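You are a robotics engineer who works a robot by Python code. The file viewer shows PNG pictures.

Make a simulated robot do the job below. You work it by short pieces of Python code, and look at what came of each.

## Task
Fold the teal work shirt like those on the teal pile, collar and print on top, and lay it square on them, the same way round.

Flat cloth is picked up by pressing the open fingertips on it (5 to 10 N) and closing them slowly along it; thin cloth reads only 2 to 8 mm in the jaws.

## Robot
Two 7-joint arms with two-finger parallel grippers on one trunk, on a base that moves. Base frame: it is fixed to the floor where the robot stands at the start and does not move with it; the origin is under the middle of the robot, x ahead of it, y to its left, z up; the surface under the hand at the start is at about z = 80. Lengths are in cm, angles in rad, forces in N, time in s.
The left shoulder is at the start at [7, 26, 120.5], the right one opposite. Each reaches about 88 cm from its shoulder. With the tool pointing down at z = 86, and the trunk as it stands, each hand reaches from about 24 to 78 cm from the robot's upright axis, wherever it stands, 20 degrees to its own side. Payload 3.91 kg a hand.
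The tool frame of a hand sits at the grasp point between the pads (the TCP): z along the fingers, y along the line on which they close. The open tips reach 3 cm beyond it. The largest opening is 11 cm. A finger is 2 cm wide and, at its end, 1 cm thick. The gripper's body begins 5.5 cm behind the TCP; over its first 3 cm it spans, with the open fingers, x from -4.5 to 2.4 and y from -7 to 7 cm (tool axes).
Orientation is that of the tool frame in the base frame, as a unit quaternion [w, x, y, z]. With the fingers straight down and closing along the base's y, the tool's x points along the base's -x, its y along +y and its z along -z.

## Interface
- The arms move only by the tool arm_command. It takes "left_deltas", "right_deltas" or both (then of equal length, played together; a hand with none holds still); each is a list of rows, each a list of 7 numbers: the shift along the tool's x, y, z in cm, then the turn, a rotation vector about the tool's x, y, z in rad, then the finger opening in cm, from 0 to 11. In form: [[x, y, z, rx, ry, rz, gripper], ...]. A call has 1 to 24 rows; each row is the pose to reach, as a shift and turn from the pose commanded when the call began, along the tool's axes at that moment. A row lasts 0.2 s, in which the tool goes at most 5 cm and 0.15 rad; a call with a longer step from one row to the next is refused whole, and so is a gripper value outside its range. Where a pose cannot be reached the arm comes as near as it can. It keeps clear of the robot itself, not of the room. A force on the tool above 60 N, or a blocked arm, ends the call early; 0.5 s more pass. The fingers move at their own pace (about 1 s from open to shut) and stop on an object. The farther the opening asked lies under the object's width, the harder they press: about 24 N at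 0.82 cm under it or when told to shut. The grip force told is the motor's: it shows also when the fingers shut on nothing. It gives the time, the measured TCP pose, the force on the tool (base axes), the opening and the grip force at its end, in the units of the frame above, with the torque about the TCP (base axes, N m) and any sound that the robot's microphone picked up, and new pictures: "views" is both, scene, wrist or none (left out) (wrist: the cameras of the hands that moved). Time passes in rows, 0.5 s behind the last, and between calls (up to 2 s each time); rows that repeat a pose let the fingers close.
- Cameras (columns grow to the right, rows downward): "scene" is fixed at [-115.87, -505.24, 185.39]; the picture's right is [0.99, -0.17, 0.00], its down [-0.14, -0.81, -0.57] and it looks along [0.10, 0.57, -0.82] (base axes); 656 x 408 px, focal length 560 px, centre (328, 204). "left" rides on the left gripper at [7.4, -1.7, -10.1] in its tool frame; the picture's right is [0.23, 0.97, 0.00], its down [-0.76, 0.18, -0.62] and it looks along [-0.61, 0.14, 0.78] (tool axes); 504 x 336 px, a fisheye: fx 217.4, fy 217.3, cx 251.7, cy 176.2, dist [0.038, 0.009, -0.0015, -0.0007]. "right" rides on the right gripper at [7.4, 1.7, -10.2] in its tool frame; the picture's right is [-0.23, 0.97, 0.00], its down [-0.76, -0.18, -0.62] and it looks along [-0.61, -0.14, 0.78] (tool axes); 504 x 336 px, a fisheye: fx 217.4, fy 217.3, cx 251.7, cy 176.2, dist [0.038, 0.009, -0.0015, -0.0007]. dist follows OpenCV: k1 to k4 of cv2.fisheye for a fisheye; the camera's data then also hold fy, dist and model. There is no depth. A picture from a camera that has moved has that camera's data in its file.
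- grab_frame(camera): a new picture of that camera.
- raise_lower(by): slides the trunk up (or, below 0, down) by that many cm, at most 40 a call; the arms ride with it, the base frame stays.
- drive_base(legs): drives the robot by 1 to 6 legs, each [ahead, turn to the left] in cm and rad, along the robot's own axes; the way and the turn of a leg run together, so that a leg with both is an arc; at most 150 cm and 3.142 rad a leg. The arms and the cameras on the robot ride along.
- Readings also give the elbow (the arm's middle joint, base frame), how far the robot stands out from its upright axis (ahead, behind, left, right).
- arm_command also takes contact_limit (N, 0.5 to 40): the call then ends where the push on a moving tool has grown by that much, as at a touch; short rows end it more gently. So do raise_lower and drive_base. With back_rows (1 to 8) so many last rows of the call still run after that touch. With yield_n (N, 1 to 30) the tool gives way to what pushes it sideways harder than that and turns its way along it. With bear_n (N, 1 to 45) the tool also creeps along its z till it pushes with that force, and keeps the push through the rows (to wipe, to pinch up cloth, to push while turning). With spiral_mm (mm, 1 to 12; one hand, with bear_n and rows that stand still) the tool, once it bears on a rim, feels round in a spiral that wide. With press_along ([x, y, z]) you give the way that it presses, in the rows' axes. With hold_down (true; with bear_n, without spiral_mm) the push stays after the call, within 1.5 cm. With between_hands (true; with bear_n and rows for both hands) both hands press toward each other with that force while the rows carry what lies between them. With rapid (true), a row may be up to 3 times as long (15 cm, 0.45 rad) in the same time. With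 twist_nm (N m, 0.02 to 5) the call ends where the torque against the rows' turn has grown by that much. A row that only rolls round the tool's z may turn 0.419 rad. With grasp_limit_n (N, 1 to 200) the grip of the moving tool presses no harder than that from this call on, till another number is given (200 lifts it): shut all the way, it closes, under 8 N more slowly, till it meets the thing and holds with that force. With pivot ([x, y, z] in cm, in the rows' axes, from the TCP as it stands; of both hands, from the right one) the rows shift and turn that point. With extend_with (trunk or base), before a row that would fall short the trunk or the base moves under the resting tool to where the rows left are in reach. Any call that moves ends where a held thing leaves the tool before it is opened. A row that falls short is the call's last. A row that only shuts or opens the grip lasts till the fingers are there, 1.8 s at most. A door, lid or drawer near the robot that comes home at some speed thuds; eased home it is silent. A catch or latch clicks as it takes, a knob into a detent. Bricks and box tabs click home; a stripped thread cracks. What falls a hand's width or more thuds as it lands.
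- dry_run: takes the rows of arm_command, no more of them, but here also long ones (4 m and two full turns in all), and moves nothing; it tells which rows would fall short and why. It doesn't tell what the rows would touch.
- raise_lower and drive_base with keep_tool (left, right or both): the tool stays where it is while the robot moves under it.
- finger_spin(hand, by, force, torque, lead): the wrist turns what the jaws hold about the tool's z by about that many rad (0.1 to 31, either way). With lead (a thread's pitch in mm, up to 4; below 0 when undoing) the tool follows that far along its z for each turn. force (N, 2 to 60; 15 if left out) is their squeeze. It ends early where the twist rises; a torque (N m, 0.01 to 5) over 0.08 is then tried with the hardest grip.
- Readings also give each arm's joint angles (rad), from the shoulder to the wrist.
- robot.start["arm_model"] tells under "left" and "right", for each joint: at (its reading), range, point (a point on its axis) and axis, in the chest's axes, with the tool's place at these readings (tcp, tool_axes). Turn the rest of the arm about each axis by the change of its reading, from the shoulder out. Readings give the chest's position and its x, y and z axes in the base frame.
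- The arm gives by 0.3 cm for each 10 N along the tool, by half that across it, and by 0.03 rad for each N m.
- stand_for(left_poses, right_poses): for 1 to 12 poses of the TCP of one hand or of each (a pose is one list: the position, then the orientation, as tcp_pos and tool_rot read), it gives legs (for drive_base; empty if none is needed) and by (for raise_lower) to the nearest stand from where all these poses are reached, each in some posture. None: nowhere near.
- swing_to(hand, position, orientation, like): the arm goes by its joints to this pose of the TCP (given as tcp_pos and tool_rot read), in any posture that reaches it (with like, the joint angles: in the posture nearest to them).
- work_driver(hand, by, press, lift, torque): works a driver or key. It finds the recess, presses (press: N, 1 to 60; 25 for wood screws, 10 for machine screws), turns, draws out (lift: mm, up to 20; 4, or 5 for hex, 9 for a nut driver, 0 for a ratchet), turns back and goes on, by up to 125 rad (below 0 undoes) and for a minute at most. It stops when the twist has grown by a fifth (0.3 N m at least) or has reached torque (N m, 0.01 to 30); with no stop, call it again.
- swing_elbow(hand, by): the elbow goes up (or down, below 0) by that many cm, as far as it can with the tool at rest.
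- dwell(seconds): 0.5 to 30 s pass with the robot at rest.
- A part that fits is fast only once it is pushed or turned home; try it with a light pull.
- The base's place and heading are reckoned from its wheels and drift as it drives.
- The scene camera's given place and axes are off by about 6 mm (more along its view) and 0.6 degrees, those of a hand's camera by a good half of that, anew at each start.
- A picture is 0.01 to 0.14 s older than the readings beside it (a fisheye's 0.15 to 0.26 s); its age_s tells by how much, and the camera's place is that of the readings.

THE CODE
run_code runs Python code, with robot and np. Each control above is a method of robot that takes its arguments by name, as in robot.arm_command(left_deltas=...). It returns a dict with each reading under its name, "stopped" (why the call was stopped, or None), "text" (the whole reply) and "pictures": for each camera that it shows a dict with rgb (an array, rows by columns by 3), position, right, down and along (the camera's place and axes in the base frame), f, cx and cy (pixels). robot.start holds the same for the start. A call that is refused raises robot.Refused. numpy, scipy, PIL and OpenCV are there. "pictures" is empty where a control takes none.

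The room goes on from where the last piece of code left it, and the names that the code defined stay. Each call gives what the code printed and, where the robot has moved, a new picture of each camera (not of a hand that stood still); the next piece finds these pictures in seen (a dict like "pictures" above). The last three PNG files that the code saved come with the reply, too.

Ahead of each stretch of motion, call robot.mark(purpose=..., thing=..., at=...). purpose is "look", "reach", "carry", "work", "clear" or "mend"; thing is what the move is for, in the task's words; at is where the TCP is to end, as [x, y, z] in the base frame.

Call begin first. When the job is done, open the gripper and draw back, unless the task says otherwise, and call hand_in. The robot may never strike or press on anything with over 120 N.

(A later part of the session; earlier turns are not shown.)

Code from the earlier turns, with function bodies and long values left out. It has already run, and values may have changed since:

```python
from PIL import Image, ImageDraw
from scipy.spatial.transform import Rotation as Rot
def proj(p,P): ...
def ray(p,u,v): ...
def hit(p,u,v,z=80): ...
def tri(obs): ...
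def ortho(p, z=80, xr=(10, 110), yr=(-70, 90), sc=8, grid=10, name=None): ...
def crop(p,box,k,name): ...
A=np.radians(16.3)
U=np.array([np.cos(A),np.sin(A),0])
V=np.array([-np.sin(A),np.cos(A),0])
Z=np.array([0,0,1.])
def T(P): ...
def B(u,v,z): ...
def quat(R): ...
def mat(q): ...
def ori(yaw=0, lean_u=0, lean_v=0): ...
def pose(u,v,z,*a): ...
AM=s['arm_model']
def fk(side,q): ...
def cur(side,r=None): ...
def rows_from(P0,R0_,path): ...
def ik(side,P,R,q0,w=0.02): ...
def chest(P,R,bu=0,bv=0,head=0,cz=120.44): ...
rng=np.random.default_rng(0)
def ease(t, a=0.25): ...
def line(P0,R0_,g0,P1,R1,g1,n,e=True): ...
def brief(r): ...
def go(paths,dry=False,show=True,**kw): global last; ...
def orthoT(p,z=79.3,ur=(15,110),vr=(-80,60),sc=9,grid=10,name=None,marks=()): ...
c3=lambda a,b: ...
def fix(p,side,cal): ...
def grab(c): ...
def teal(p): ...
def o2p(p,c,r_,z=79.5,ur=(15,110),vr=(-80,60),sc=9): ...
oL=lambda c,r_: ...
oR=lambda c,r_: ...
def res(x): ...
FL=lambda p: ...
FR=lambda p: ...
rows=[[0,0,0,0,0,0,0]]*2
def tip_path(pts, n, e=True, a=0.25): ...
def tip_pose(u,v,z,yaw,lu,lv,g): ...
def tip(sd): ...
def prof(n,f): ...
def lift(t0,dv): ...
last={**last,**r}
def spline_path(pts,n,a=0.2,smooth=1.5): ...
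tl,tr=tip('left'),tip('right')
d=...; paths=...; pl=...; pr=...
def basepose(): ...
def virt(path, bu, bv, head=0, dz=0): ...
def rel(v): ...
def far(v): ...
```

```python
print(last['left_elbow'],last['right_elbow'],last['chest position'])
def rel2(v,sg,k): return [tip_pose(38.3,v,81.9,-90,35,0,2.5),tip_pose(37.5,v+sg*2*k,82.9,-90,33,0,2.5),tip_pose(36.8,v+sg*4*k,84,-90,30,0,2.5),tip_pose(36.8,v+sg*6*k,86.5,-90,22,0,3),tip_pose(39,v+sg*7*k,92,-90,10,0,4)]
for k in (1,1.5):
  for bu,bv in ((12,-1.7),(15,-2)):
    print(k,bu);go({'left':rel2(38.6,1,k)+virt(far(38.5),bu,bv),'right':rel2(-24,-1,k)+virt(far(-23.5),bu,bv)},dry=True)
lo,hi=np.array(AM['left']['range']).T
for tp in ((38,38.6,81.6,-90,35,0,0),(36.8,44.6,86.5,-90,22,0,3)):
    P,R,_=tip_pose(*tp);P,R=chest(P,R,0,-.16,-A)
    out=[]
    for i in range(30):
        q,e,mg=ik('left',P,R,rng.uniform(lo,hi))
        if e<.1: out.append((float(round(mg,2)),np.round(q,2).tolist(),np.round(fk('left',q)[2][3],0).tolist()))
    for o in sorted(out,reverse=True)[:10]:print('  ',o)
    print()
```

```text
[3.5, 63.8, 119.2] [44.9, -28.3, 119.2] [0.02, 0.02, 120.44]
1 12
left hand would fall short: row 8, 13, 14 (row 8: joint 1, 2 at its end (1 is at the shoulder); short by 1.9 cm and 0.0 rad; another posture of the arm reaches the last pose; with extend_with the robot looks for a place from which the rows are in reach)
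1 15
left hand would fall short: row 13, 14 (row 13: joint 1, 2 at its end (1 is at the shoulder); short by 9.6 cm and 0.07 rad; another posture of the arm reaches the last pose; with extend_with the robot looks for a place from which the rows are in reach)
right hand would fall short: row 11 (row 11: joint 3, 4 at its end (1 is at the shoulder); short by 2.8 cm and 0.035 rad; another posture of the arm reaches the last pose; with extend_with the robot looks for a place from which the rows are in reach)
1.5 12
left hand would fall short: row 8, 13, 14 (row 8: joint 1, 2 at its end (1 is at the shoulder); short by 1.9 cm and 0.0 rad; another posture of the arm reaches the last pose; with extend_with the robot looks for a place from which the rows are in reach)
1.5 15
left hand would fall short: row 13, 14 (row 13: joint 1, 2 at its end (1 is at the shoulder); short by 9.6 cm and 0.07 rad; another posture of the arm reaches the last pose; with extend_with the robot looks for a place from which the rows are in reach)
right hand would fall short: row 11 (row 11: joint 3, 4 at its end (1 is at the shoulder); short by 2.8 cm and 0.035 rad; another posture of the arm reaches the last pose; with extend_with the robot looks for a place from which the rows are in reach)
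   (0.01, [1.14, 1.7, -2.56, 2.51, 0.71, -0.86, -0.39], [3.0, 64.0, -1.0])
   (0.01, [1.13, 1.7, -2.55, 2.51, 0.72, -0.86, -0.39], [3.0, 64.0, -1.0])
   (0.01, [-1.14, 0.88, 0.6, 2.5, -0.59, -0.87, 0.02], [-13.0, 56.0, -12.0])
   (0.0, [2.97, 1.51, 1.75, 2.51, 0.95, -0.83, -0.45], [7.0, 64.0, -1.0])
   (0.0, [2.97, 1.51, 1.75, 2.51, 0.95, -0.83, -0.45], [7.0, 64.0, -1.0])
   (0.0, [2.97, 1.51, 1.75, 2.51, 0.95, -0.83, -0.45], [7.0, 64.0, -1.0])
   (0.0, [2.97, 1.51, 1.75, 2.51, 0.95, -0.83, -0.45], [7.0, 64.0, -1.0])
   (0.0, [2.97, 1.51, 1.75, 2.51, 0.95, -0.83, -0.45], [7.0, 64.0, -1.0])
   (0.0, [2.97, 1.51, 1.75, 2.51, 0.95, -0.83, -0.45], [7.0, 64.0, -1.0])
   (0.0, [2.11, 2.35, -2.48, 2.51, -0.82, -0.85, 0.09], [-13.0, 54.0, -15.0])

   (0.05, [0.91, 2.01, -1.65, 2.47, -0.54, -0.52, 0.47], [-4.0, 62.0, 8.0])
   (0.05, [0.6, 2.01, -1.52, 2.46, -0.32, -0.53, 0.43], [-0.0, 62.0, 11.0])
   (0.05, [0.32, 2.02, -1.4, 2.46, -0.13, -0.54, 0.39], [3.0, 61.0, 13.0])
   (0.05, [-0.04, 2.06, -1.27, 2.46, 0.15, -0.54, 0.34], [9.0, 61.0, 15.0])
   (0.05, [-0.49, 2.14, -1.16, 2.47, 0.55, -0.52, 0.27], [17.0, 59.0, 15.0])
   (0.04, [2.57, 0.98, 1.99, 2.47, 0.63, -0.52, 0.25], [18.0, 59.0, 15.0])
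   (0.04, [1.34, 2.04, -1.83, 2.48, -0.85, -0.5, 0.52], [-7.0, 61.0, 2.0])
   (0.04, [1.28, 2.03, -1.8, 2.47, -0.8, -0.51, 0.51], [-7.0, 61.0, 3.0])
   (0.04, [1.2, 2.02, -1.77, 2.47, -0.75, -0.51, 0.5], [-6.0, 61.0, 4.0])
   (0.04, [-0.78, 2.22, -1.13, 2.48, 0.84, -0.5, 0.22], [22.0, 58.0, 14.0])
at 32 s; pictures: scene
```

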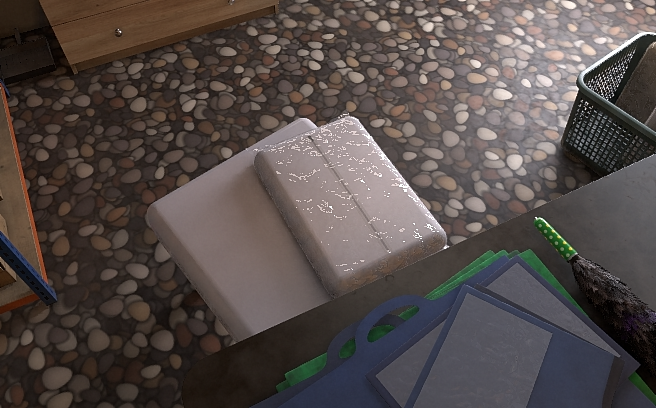

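```python
tl,tr=tip('left'),tip('right')
def back(path,bu,bv): return virt(path,bu,bv)
hovR=virt([tip_pose(63.3,-23.5,104,-90,0,0,6)],12,-1.7)[0];hovL=virt([tip_pose(63.3,38.5,107,-90,0,0,6)],12,-1.7)[0]
def relpath(t0,sg):
    v=t0[1]
    o=[tip_pose(38.3,v,81.9,-90,35,0,2.5)]*3
    o+=spline_path([(38.3,v,81.9,-90,35,0,2.5),(37.5,v+sg*2.5,82.8,-90,33,0,2.5),(36.8,v+sg*5,84,-90,30,0,2.5),(36.8,v+sg*7,86.5,-90,22,0,3),(40,v+sg*7.5,93,-90,10,0,4.5)],8,a=0.2,smooth=1)
    return o
pl=relpath(tl,1);pr=relpath(tr,-1)
robot.mark(purpose='clear',thing='teal work shirt, near fold',at=[float(x) for x in pl[-1][0]])
paths={'left':pl,'right':pr}
d=go(paths,dry=True)
if 'every row' in d['text']:
    r=go(paths,views='wrist')
    orthoT(FL(r['pictures']['left']),80.3,ur=(25,95),vr=(-10,60),sc=12,grid=5,name='oL.png')
```

```text
every row is in reach
t 35.2 stopped None
left uvz [39.38 46.13 96.  ] F [0.  0.1 0.1] w 4.33 grip 0.0 q [0.552, 2.023, -0.942, 2.372, -0.939, -0.089, 0.778]
right uvz [ 39.44 -31.59  95.99] F [0.  0.5 0. ] w 4.37 grip 0.1 q [1.95, 0.503, -2.065, 2.178, -1.093, -0.068, -1.808]
at 35 s; pictures: scene, right, left, oL.png
```

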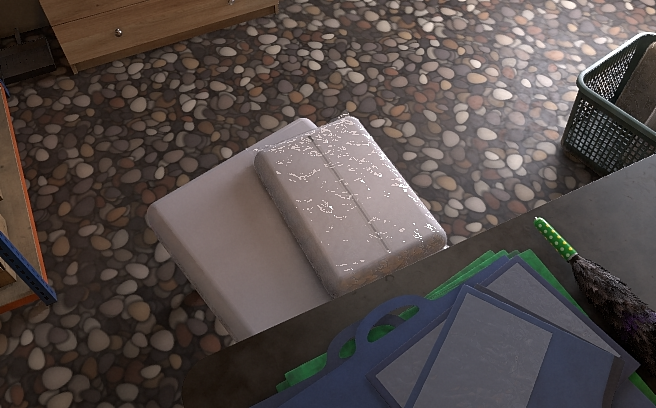

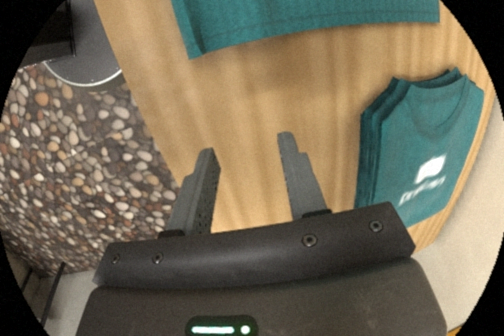

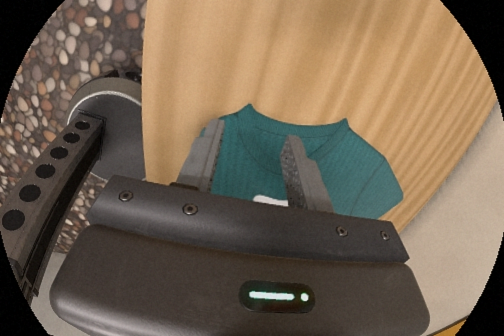

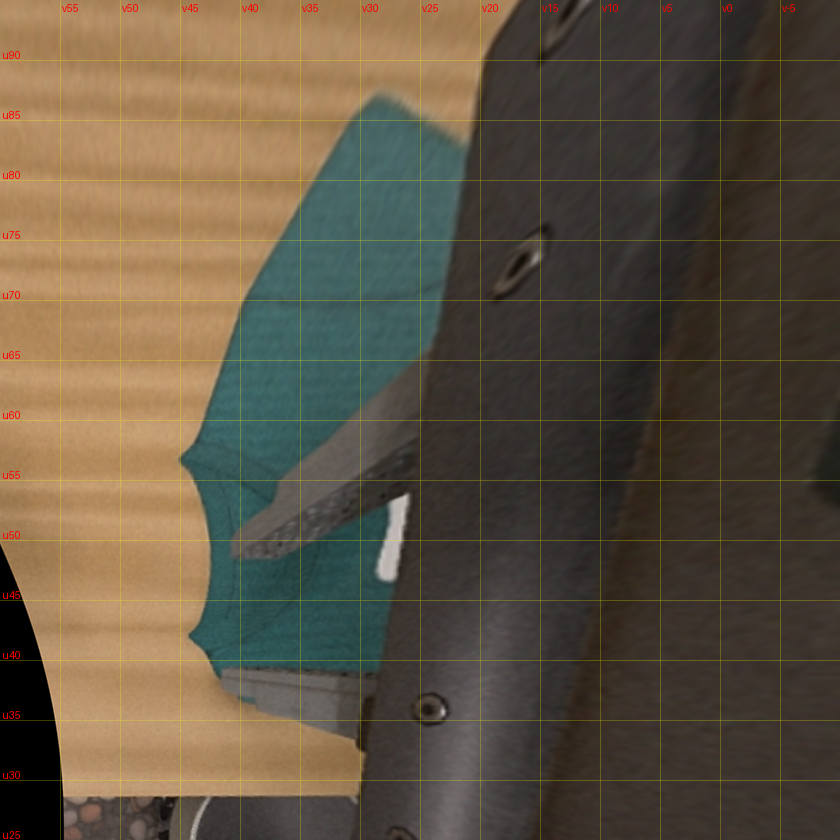

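```python
R7=seen['right'];L7=seen['left']
robot.mark(purpose='reach',thing='teal work shirt, far fold line at shoulder and hem',at=[float(x) for x in B(63.3,38.5,83.2)])
r=robot.drive_base(legs=[[12,float(A)]]);last={**last,**r};brief(r);print(r['robot x, y, heading'],T(basepose()[0]))
b,h=basepose();P,R,_=tip_pose(63.3,38.5,106,-90,0,0,6)
Pc,Rc=chest(P,R,b@U,b@V,h-A)
for q0 in ([1.9,.7,-2.1,1.6,-1,.4,.8],[2.1,.6,-2.2,1.6,-1,.6,.8]):
    q,e,mg=ik('left',Pc,Rc,np.array(q0));print(np.round(q,2),e,mg,fk('left',q)[2][3])
```

```text
t 37.2 stopped None
left uvz [36.89 53.47 96.02] F [ 0.1 -0.1 -0.1] w 4.33 grip 0.1 q [0.552, 2.023, -0.944, 2.37, -0.937, -0.091, 0.778]
right uvz [ 58.56 -21.13  96.01] F [0.2 0.2 0.3] w 4.37 grip 0.1 q [1.948, 0.501, -2.065, 2.178, -1.093, -0.068, -1.806]
[11.88, 1.51, 0.279] [11.8 -1.9  0. ]
[ 2.27  0.8  -2.21  1.71 -1.41  0.44  0.8 ] 7.725371140683348e-06 0.058646557723975645 [29.63762824 51.5185616  16.64190242]
[ 2.35  0.76 -2.37  1.73 -1.28  0.5   0.83] 7.895058018888521e-06 0.18834720529230053 [29.10588429 50.46183776 18.80581279]
at 37 s; pictures: scene, right, left
```

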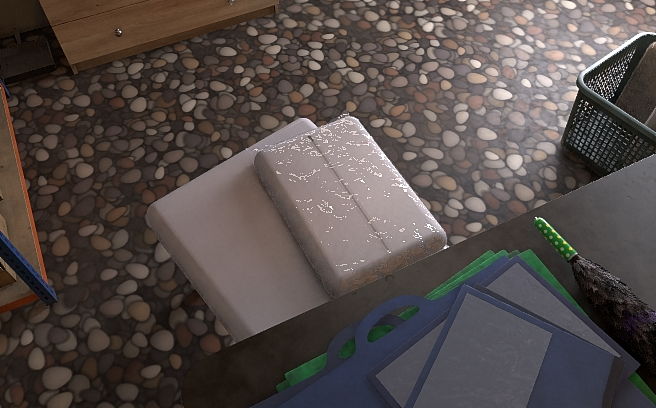

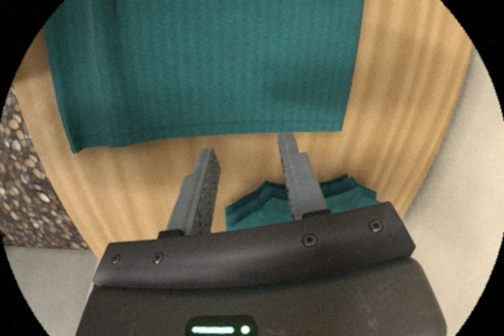

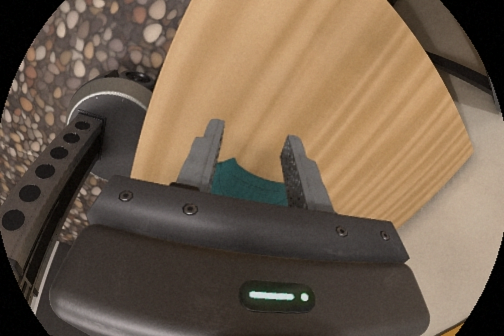

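```python
q0=np.array(last['left_joint angles']);Rb=Rot.from_rotvec(Z*h).as_matrix()
for t in np.linspace(0,1,7):
    p,R_,pts=fk('left',q0+(q-q0)*t);print(T(Rb@(p+3*R_[:,2])+b+Z*120.44),np.round(R_[:,2],2),T(Rb@pts[3]+b+Z*120.44))
r=robot.swing_to(hand='left',position=[float(x) for x in P],orientation=quat(R),like=[float(x) for x in q]);last={**last,**r};brief(r)
r=robot.dwell(seconds=0.5);last={**last,**r}
L8=grab('left');R8=grab('right')
orthoT(FL(L8),80.4,ur=(25,95),vr=(0,55),sc=13,grid=5,name='oL.png');orthoT(FR(R8),80.4,ur=(25,95),vr=(-45,10),sc=13,grid=5,name='oR.png')
```

```text
[37.5 53.5 93.1] [ 0.17  0.05 -0.98] [ 13.2  59.2 133.6]
[40.8 48.5 88.6] [ 0.17 -0.18 -0.97] [ 15.2  61.5 125.5]
[45.6 42.6 86.6] [ 0.12 -0.35 -0.93] [ 21.1  62.  120.1]
[50.6 37.7 87.3] [ 0.04 -0.41 -0.91] [ 28.9  60.7 119. ]
[55.4 35.1 90.6] [-0.04 -0.36 -0.93] [ 36.2  57.8 122.6]
[59.8 35.6 96.6] [-0.05 -0.21 -0.98] [ 40.8  53.7 129.9]
[ 63.3  38.5 106. ] [ 0. -0. -1.] [ 41.2  48.4 139.2]
t 41.2 stopped None
left uvz [ 63.33  38.56 109.  ] F [ 0.1 -0.2  0.1] w 4.33 grip 0.1 q [2.347, 0.757, -2.363, 1.735, -1.283, 0.497, 0.827]
right uvz [ 58.64 -21.09  95.97] F [0.  0.1 0.4] w 4.37 grip 0.0 q [1.951, 0.501, -2.068, 2.178, -1.089, -0.068, -1.806]
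at 42 s; pictures: scene, left, oL.png, oR.png
```

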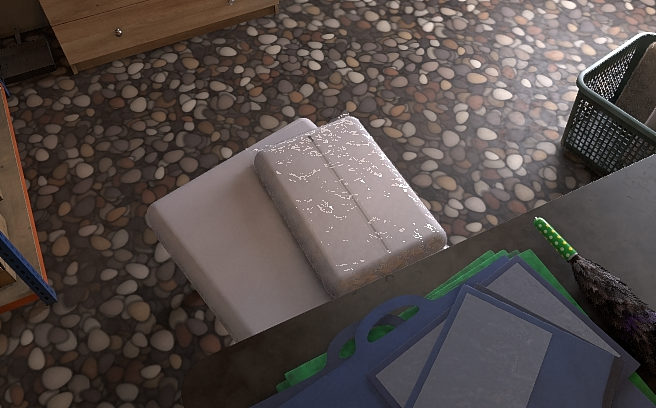

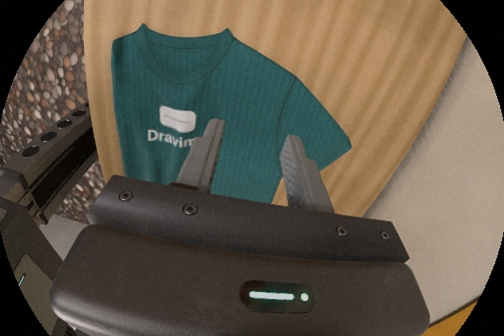

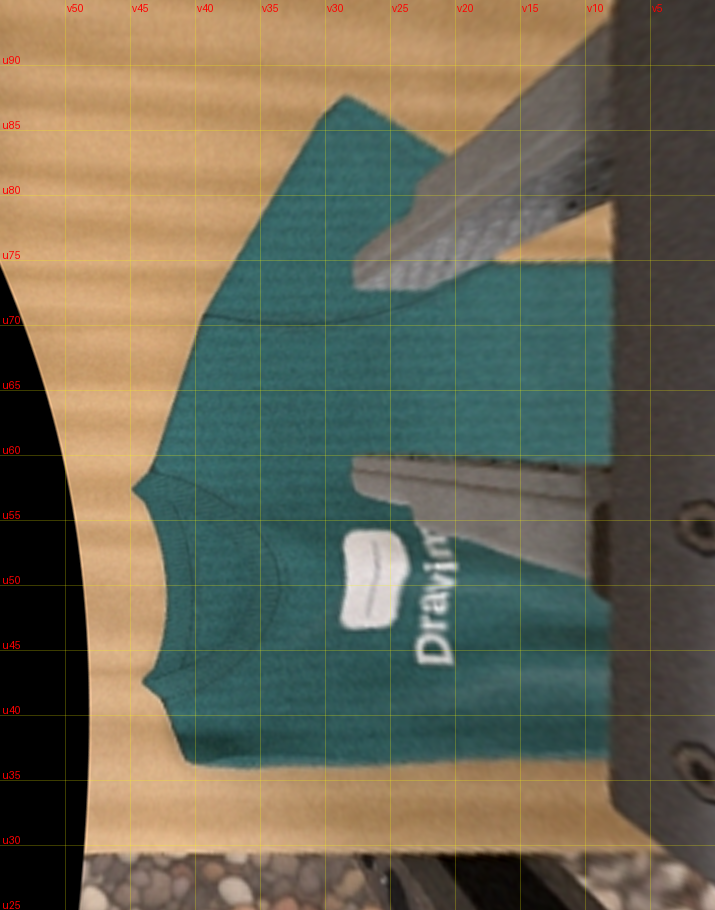

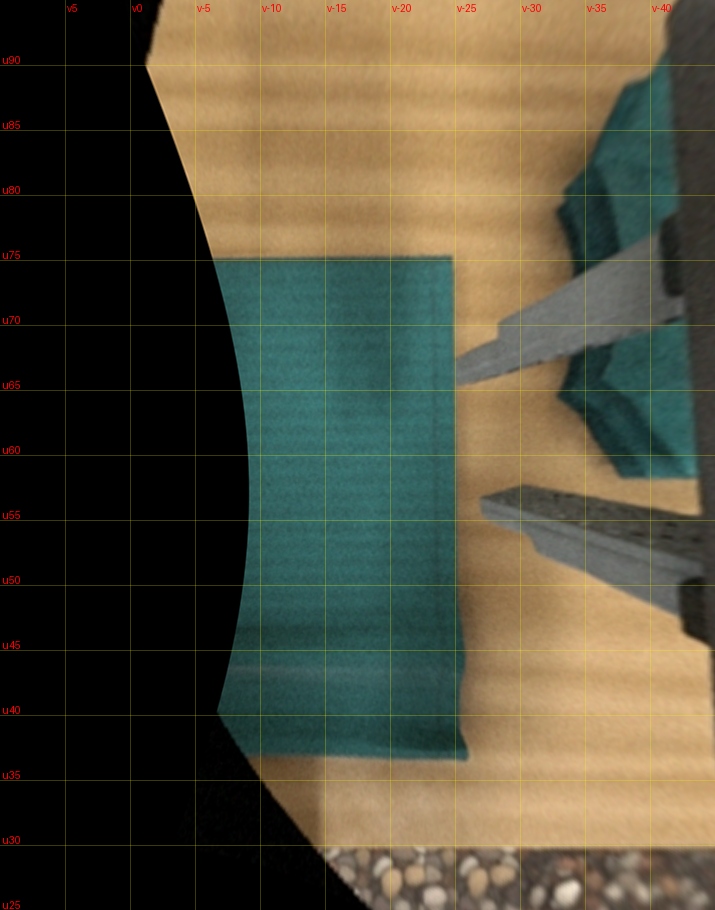

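```python
def enh(p,gain=2.2): return {**p,'rgb':np.clip((p['rgb'].astype(float)-20)*gain,0,255).astype('u1')}
crop(enh(L8),(95,10,365,215),5,'cL.png');crop(enh(R8,1.8),(30,0,380,180),4,'cR.png');crop(R7,(150,0,504,250),4,'cR7.png')
```

```text
at 42 s; pictures: cL.png, cR.png, cR7.png
```

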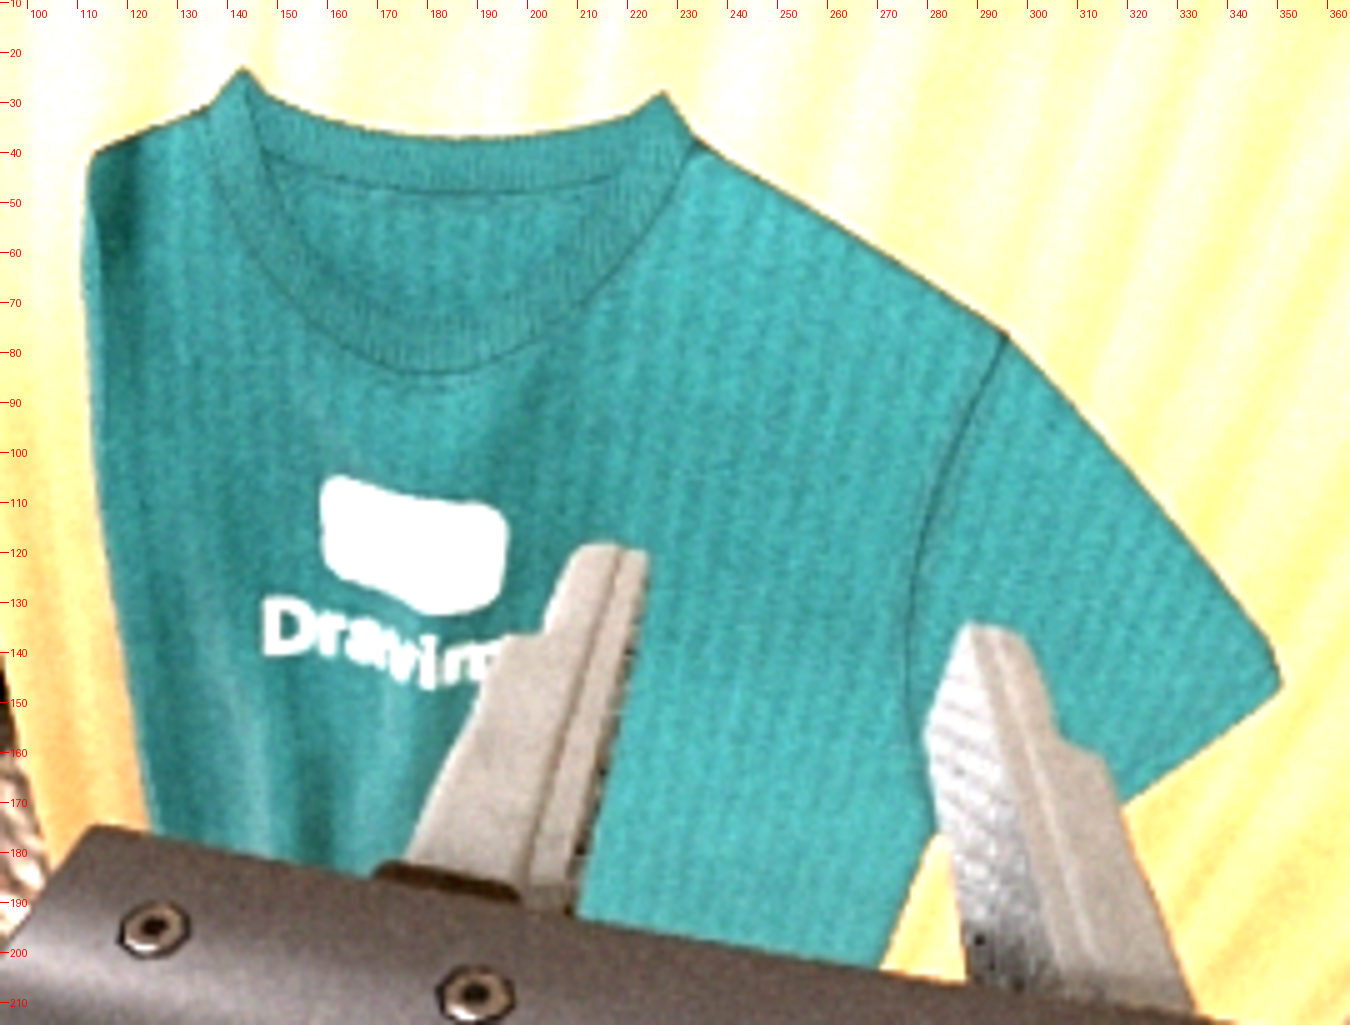

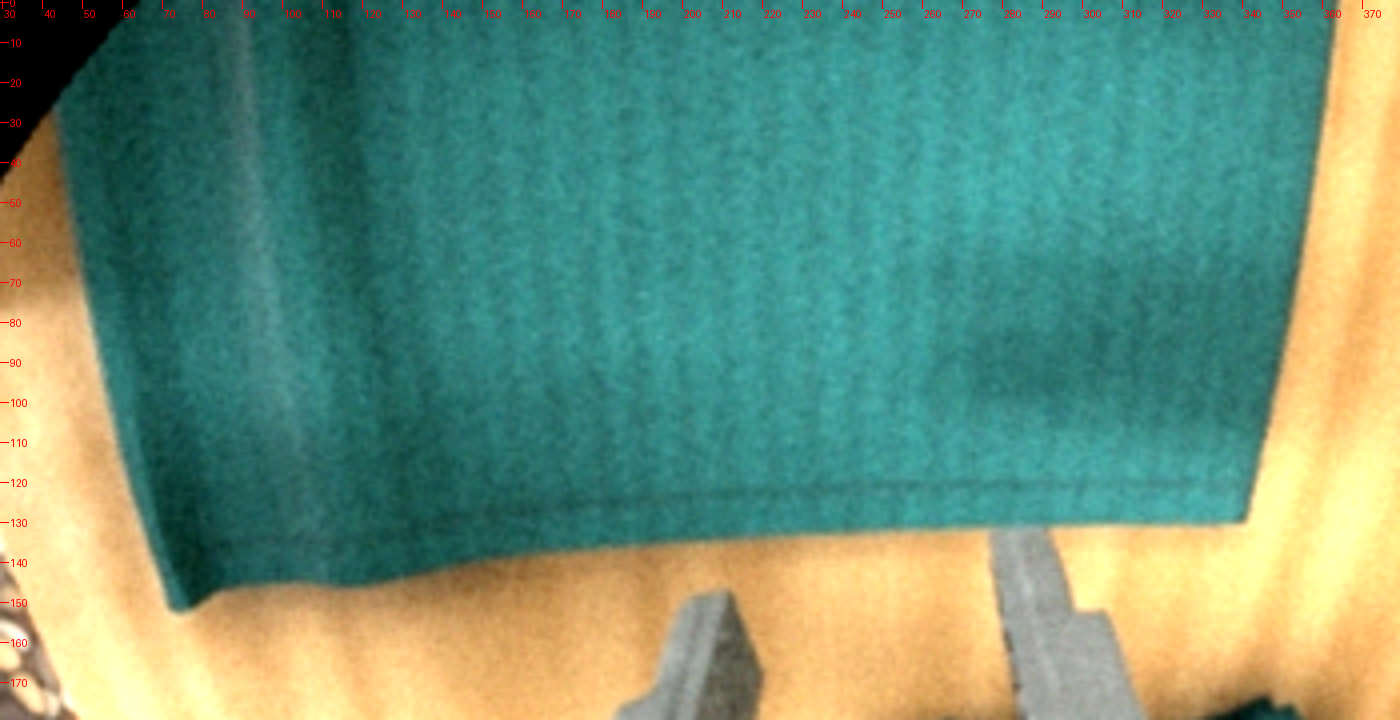

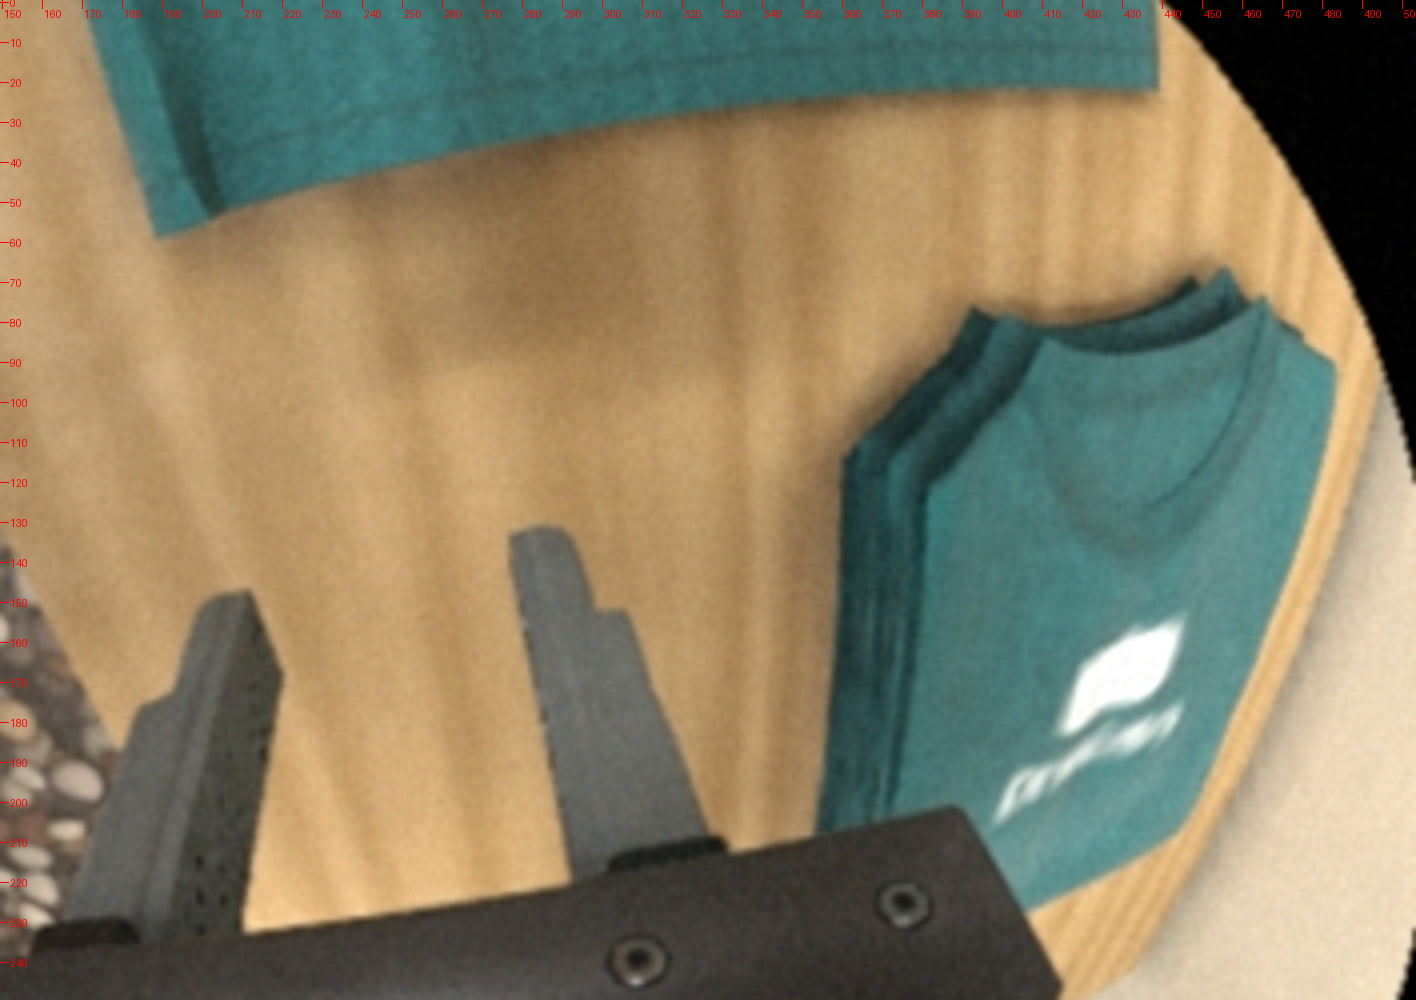

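```python
def far2(v,ut,tt): return [tip_pose(*x) for x in [(64.3,v,90,-90,0,0,6),(64.3,v,80.2,-90,0,0,6),(61,v,90,-90,0,0,0),(52,v,100,-90,tt/2,0,0),(44,v,104,-90,tt*.8,0,0),(ut,v,104.5,-90,tt,0,0),(42,v,98,-90,tt/2,0,0),(51,v,89,-90,0,0,0),(58,v,84,-90,-15,0,0),(62.5,v,81.8,-90,-33,0,0),(64.5,v+np.sign(v)*5,85.5,-90,-28,0,3)]]
b,h=basepose()
for dz in (0,-8,-15):
  for ut,tt in ((36,0),(36,-15),(36,-28)):
    print(dz,ut,tt,end=' ');go({'left':virt(far2(38.6,ut,tt),b@U,b@V,np.degrees(h-A),dz),'right':virt(far2(-22.8,ut,tt),b@U,b@V,np.degrees(h-A),dz)},dry=True)
```

```text
0 36 0 left hand would fall short: row 6, 7, 11 (row 6: joint 3, 4 at its end (1 is at the shoulder); short by 7.8 cm and 0.0 rad; another posture of the arm reaches the last pose; with extend_with the robot looks for a place from which the rows are in reach)
right hand would fall short: row 5, 6, 7, 8 (row 5: joint 4 at its end (1 is at the shoulder); short by 3.1 cm and 0.0 rad; another posture of the arm reaches the last pose; with extend_with the robot looks for a place from which the rows are in reach)
0 36 -15 left hand would fall short: row 6, 7, 11 (row 6: joint 3, 4 at its end (1 is at the shoulder); short by 2.5 cm and 0.017 rad; another posture of the arm reaches the last pose; with extend_with the robot looks for a place from which the rows are in reach)
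right hand would fall short: row 6, 7 (row 6: joint 4 at its end (1 is at the shoulder); short by 5.7 cm and 0.052 rad; another posture of the arm reaches the last pose; with extend_with the robot looks for a place from which the rows are in reach)
0 36 -28 left hand would fall short: row 11 (row 11: joint 3, 5 at its end (1 is at the shoulder); short by 1.2 cm and 0.0 rad; another posture of the arm reaches the last pose; with extend_with the robot looks for a place from which the rows are in reach)
-8 36 0 left hand would fall short: row 6, 7, 10, 11 (row 6: joint 1, 4, 5 at its end (1 is at the shoulder); short by 6.1 cm and 0.0 rad; another posture of the arm reaches the last pose; with extend_with the robot looks for a place from which the rows are in reach)
right hand would fall short: row 6, 7, 8 (row 6: joint 4 at its end (1 is at the shoulder); short by 7.7 cm and 0.0 rad; another posture of the arm reaches the last pose; with extend_with the robot looks for a place from which the rows are in reach)
-8 36 -15 left hand would fall short: row 6, 10, 11 (row 6: joint 1, 5 at its end (1 is at the shoulder); short by 1.8 cm and 0.017 rad; another posture of the arm reaches the last pose; with extend_with the robot looks for a place from which the rows are in reach)
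right hand would fall short: row 6, 7 (row 6: joint 4 at its end (1 is at the shoulder); short by 1.9 cm and 0.017 rad; another posture of the arm reaches the last pose; with extend_with the robot looks for a place from which the rows are in reach)
-8 36 -28 left hand would fall short: row 6, 10, 11 (row 6: joint 3, 5 at its end (1 is at the shoulder); short by 3.9 cm and 0.052 rad; another posture of the arm reaches the last pose; with extend_with the robot looks for a place from which the rows are in reach)
-15 36 0 left hand would fall short: row 5, 6, 7, 10, 11 (row 5: joint 1, 5 at its end (1 is at the shoulder); short by 2.9 cm and 0.0 rad; another posture of the arm reaches the last pose; with extend_with the robot looks for a place from which the rows are in reach)
right hand would fall short: row 6, 7, 8 (row 6: joint 1, 4 at its end (1 is at the shoulder); short by 1.6 cm and 0.0 rad; another posture of the arm reaches the last pose; with extend_with the robot looks for a place from which the rows are in reach)
-15 36 -15 left hand would fall short: row 5, 6, 7, 10, 11 (row 5: joint 3, 5 at its end (1 is at the shoulder); short by 2.1 cm and 0.017 rad; another posture of the arm reaches the last pose; with extend_with the robot looks for a place from which the rows are in reach)
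-15 36 -28 left hand would fall short: row 5, 6, 7, 10, 11 (row 5: joint 3, 5 at its end (1 is at the shoulder); short by 7.1 cm and 0.122 rad; another posture of the arm reaches the last pose; with extend_with the robot looks for a place from which the rows are in reach)
at 42 s; pictures: scene
```

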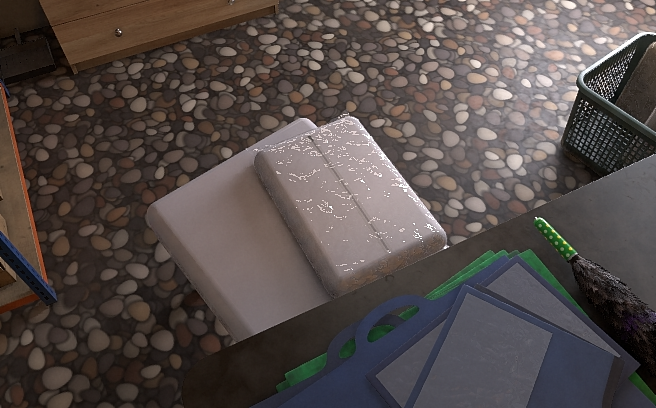

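```python
tl,tr=tip('left'),tip('right')
paths={'left':line(*cur('left'),4.33,B(64.2,38.5,83.9),ori(-90),6,10),
       'right':spline_path([(*tr,-90,10,0,4.4),(63.5,-22.6,86,-90,2,0,6),(64.5,-22.8,80.9,-90,0,0,6)],10)}
r=go(paths,views='none')
rows=[[0,0,0,0,0,0,6]]*5
r=robot.arm_command(left_deltas=rows,right_deltas=rows,bear_n=7,views='wrist');last={**last,**r};brief(r)
L9=r['pictures']['left'];R9=r['pictures']['right']
orthoT(FL(L9),80.2,ur=(45,85),vr=(25,50),sc=16,grid=5,name='oL.png',marks=[tip('left')[:2]]);orthoT(FR(R9),80.2,ur=(45,85),vr=(-35,-10),sc=16,grid=5,name='oR.png',marks=[tip('right')[:2]])
```

```text
Traceback (most recent call last):
  File "code29", line 5, in <module>
    r=go(paths,views='none')
  File "code7", line 26, in go
    r=robot.arm_command(**args,**kw);last={**last,**r}
Refused: row 1 steps farther than a row can; nothing moved
at 42 s; pictures: scene
```

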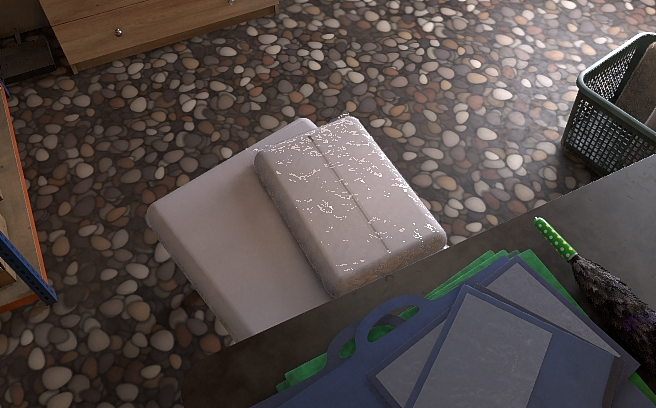

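```python
paths={'left':line(*cur('left'),4.33,B(64.2,38.5,83.9),ori(-90),6,10),
       'right':line(*cur('right'),4.37,B(64.5,-22.8,83.9),ori(-90),6,10)}
r=go(paths,views='none')
rows=[[0,0,0,0,0,0,6]]*5
r=robot.arm_command(left_deltas=rows,right_deltas=rows,bear_n=7,views='wrist');last={**last,**r};brief(r)
L9=r['pictures']['left'];R9=r['pictures']['right']
orthoT(FL(L9),80.2,ur=(45,85),vr=(25,50),sc=16,grid=5,name='oL.png',marks=[tip('left')[:2]]);orthoT(FR(R9),80.2,ur=(45,85),vr=(-35,-10),sc=16,grid=5,name='oR.png',marks=[tip('right')[:2]])
```

```text
t 44.5 stopped None
left uvz [64.22 38.51 83.88] F [0.2 0.1 0.2] w 5.94 grip 0.0 q [1.703, 0.806, -2.201, 1.616, -1.033, 0.063, 0.805]
right uvz [ 64.49 -22.77  83.89] F [-0.4  0.3  0.3] w 5.96 grip 0.0 q [1.676, 0.407, -2.147, 1.681, -1.031, 0.042, -1.888]
t 45.7 stopped None
left uvz [64.24 38.51 83.24] F [0.6 1.  6.5] w 5.94 grip 0.5 q [1.684, 0.799, -2.201, 1.6, -1.023, 0.061, 0.798]
right uvz [ 64.5  -22.73  83.26] F [ 0.2 -0.6  7.6] w 5.96 grip 0.0 q [1.66, 0.401, -2.15, 1.667, -1.023, 0.033, -1.895]
at 46 s; pictures: scene, right, left, oL.png, oR.png
```

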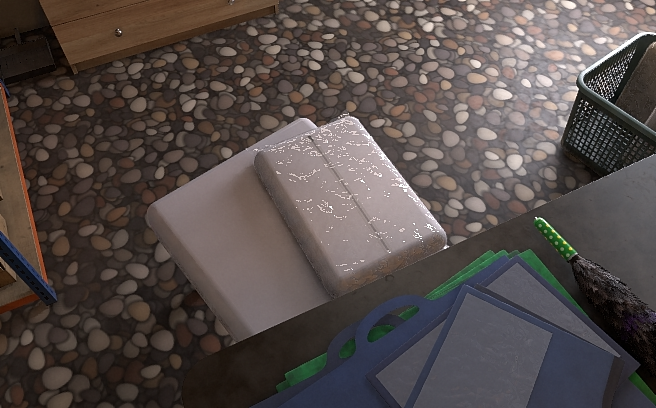

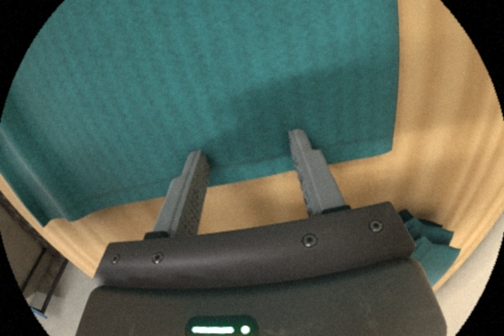

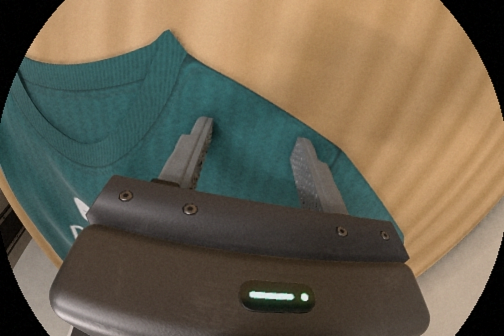

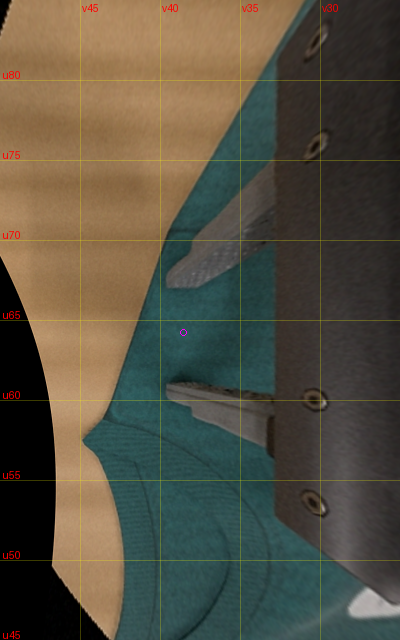

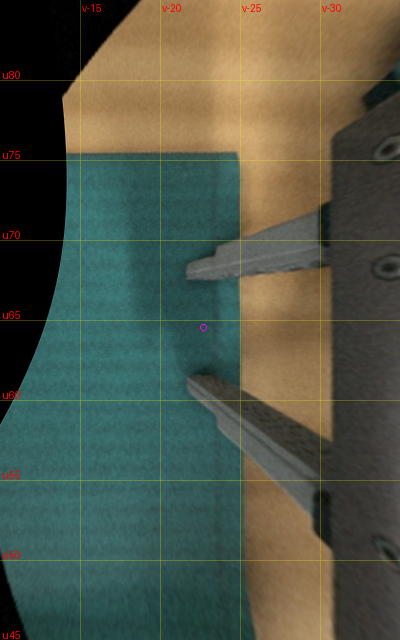

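```python
rows=[[0,0,0,0,0,0,float(g)] for g in [5.3,4.6,3.9,3.2,2.5,1.8,1.1,0,0]]
r=robot.arm_command(left_deltas=rows,right_deltas=rows,bear_n=7,views='wrist');last={**last,**r};brief(r)
L10=r['pictures']['left'];R10=r['pictures']['right']
a=orthoT(FR(R9),80.2,ur=(25,85),vr=(-35,-10),sc=14,grid=5);b_=orthoT(FR(R10),80.2,ur=(25,85),vr=(-35,-10),sc=14,grid=5)
c=orthoT(FL(L9),80.2,ur=(25,85),vr=(25,50),sc=14,grid=5);d_=orthoT(FL(L10),80.2,ur=(25,85),vr=(25,50),sc=14,grid=5)
Image.fromarray(np.hstack([np.array(x) for x in (c,d_,a,b_)])).save('cmp.png')
```

```text
t 50.6 stopped None
left uvz [64.23 38.45 83.24] F [ 1.4 -0.2  6.8] w 0.43 grip 23.9 q [1.684, 0.801, -2.196, 1.602, -1.025, 0.061, 0.798]
right uvz [ 64.47 -22.68  83.28] F [-0.1  1.7  4.9] w 0.76 grip 16.8 q [1.662, 0.4, -2.149, 1.672, -1.026, 0.028, -1.894]
at 51 s; pictures: scene, right, left, cmp.png
```

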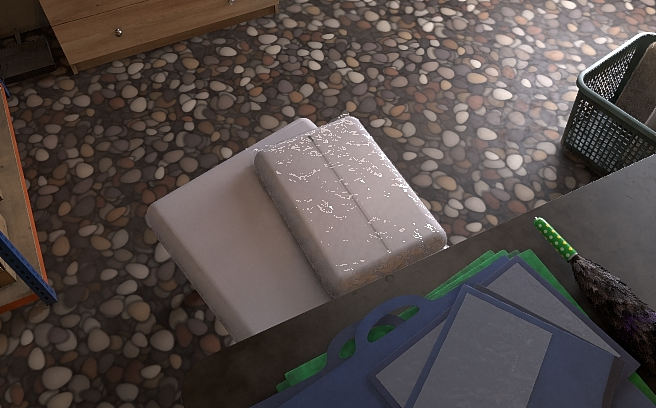

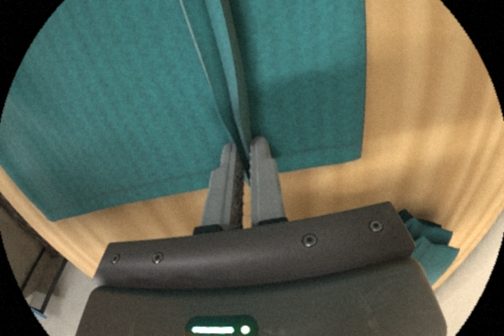

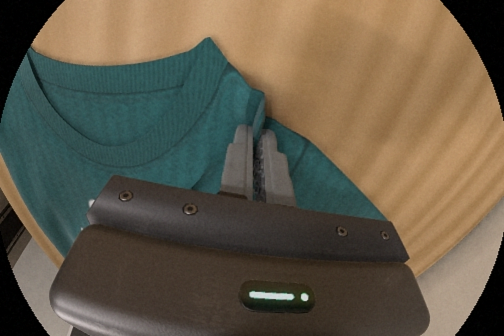

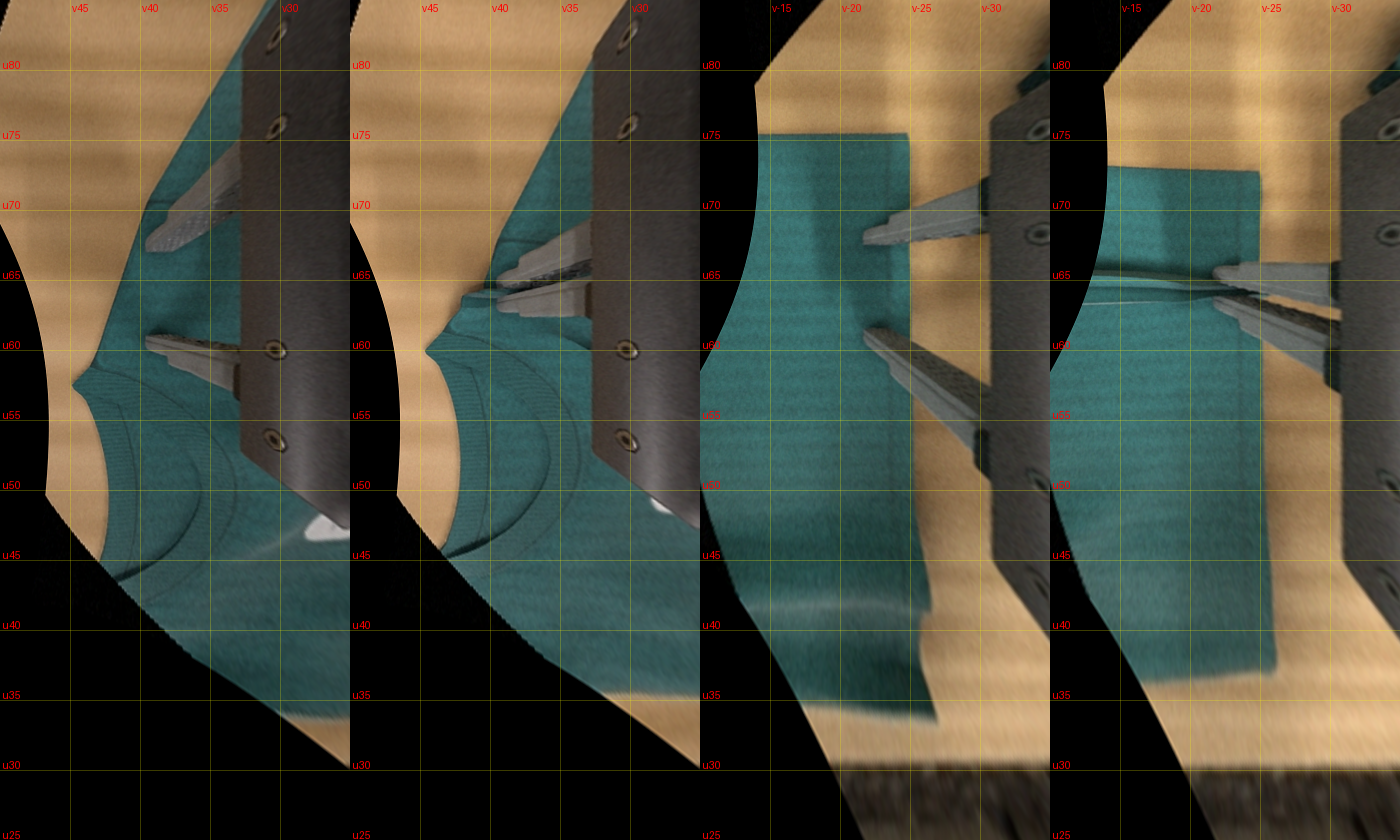

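```python
tl,tr=tip('left'),tip('right')
def arc(t0,dv):
    v=t0[1]+dv
    return spline_path([(*t0,-90,0,0,0),(63,t0[1]+dv*.6,86,-90,-2,0,0),(58.7,v,94.3,-90,-8,0,0),(52,v,101,-90,-15,0,0),(44,v,104.6,-90,-23,0,0),(38,v,105.2,-90,-28,0,0)],20,smooth=2)
paths={'left':arc(tl,.3),'right':arc(tr,-.3)}
for k in paths: paths[k]+= [paths[k][-1]]
robot.mark(purpose='work',thing='teal work shirt: fold the far side and sleeve under',at=[float(x) for x in B(64,38.7,84)])
d=go(paths,dry=True)
if 'every row' in d['text']:
    r=go(paths,views='wrist');print(tip('left'),tip('right'))
    L11=r['pictures']['left'];R11=r['pictures']['right']
    crop(enh(L11,1.5),(130,20,420,220),4,'cL.png');crop(enh(R11,1.5),(130,0,420,200),4,'cR.png')
```

```text
every row is in reach
t 55.2 stopped None
left uvz [ 39.47  38.71 107.46] F [ 0.7 -1.6 -0.5] w 0.42 grip 24.1 q [2.543, 0.983, -2.449, 2.36, -1.461, 0.778, 1.087]
right uvz [ 39.49 -22.98 107.63] F [-0.3  0.5 -0.6] w 0.72 grip 16.0 q [2.145, 0.628, -1.847, 2.461, -1.079, 0.813, -1.218]
[ 38.06180908  38.71052954 104.81130253] [ 38.07183027 -22.96661937 104.98555569]
at 55 s; pictures: scene, right, left, cL.png, cR.png
```

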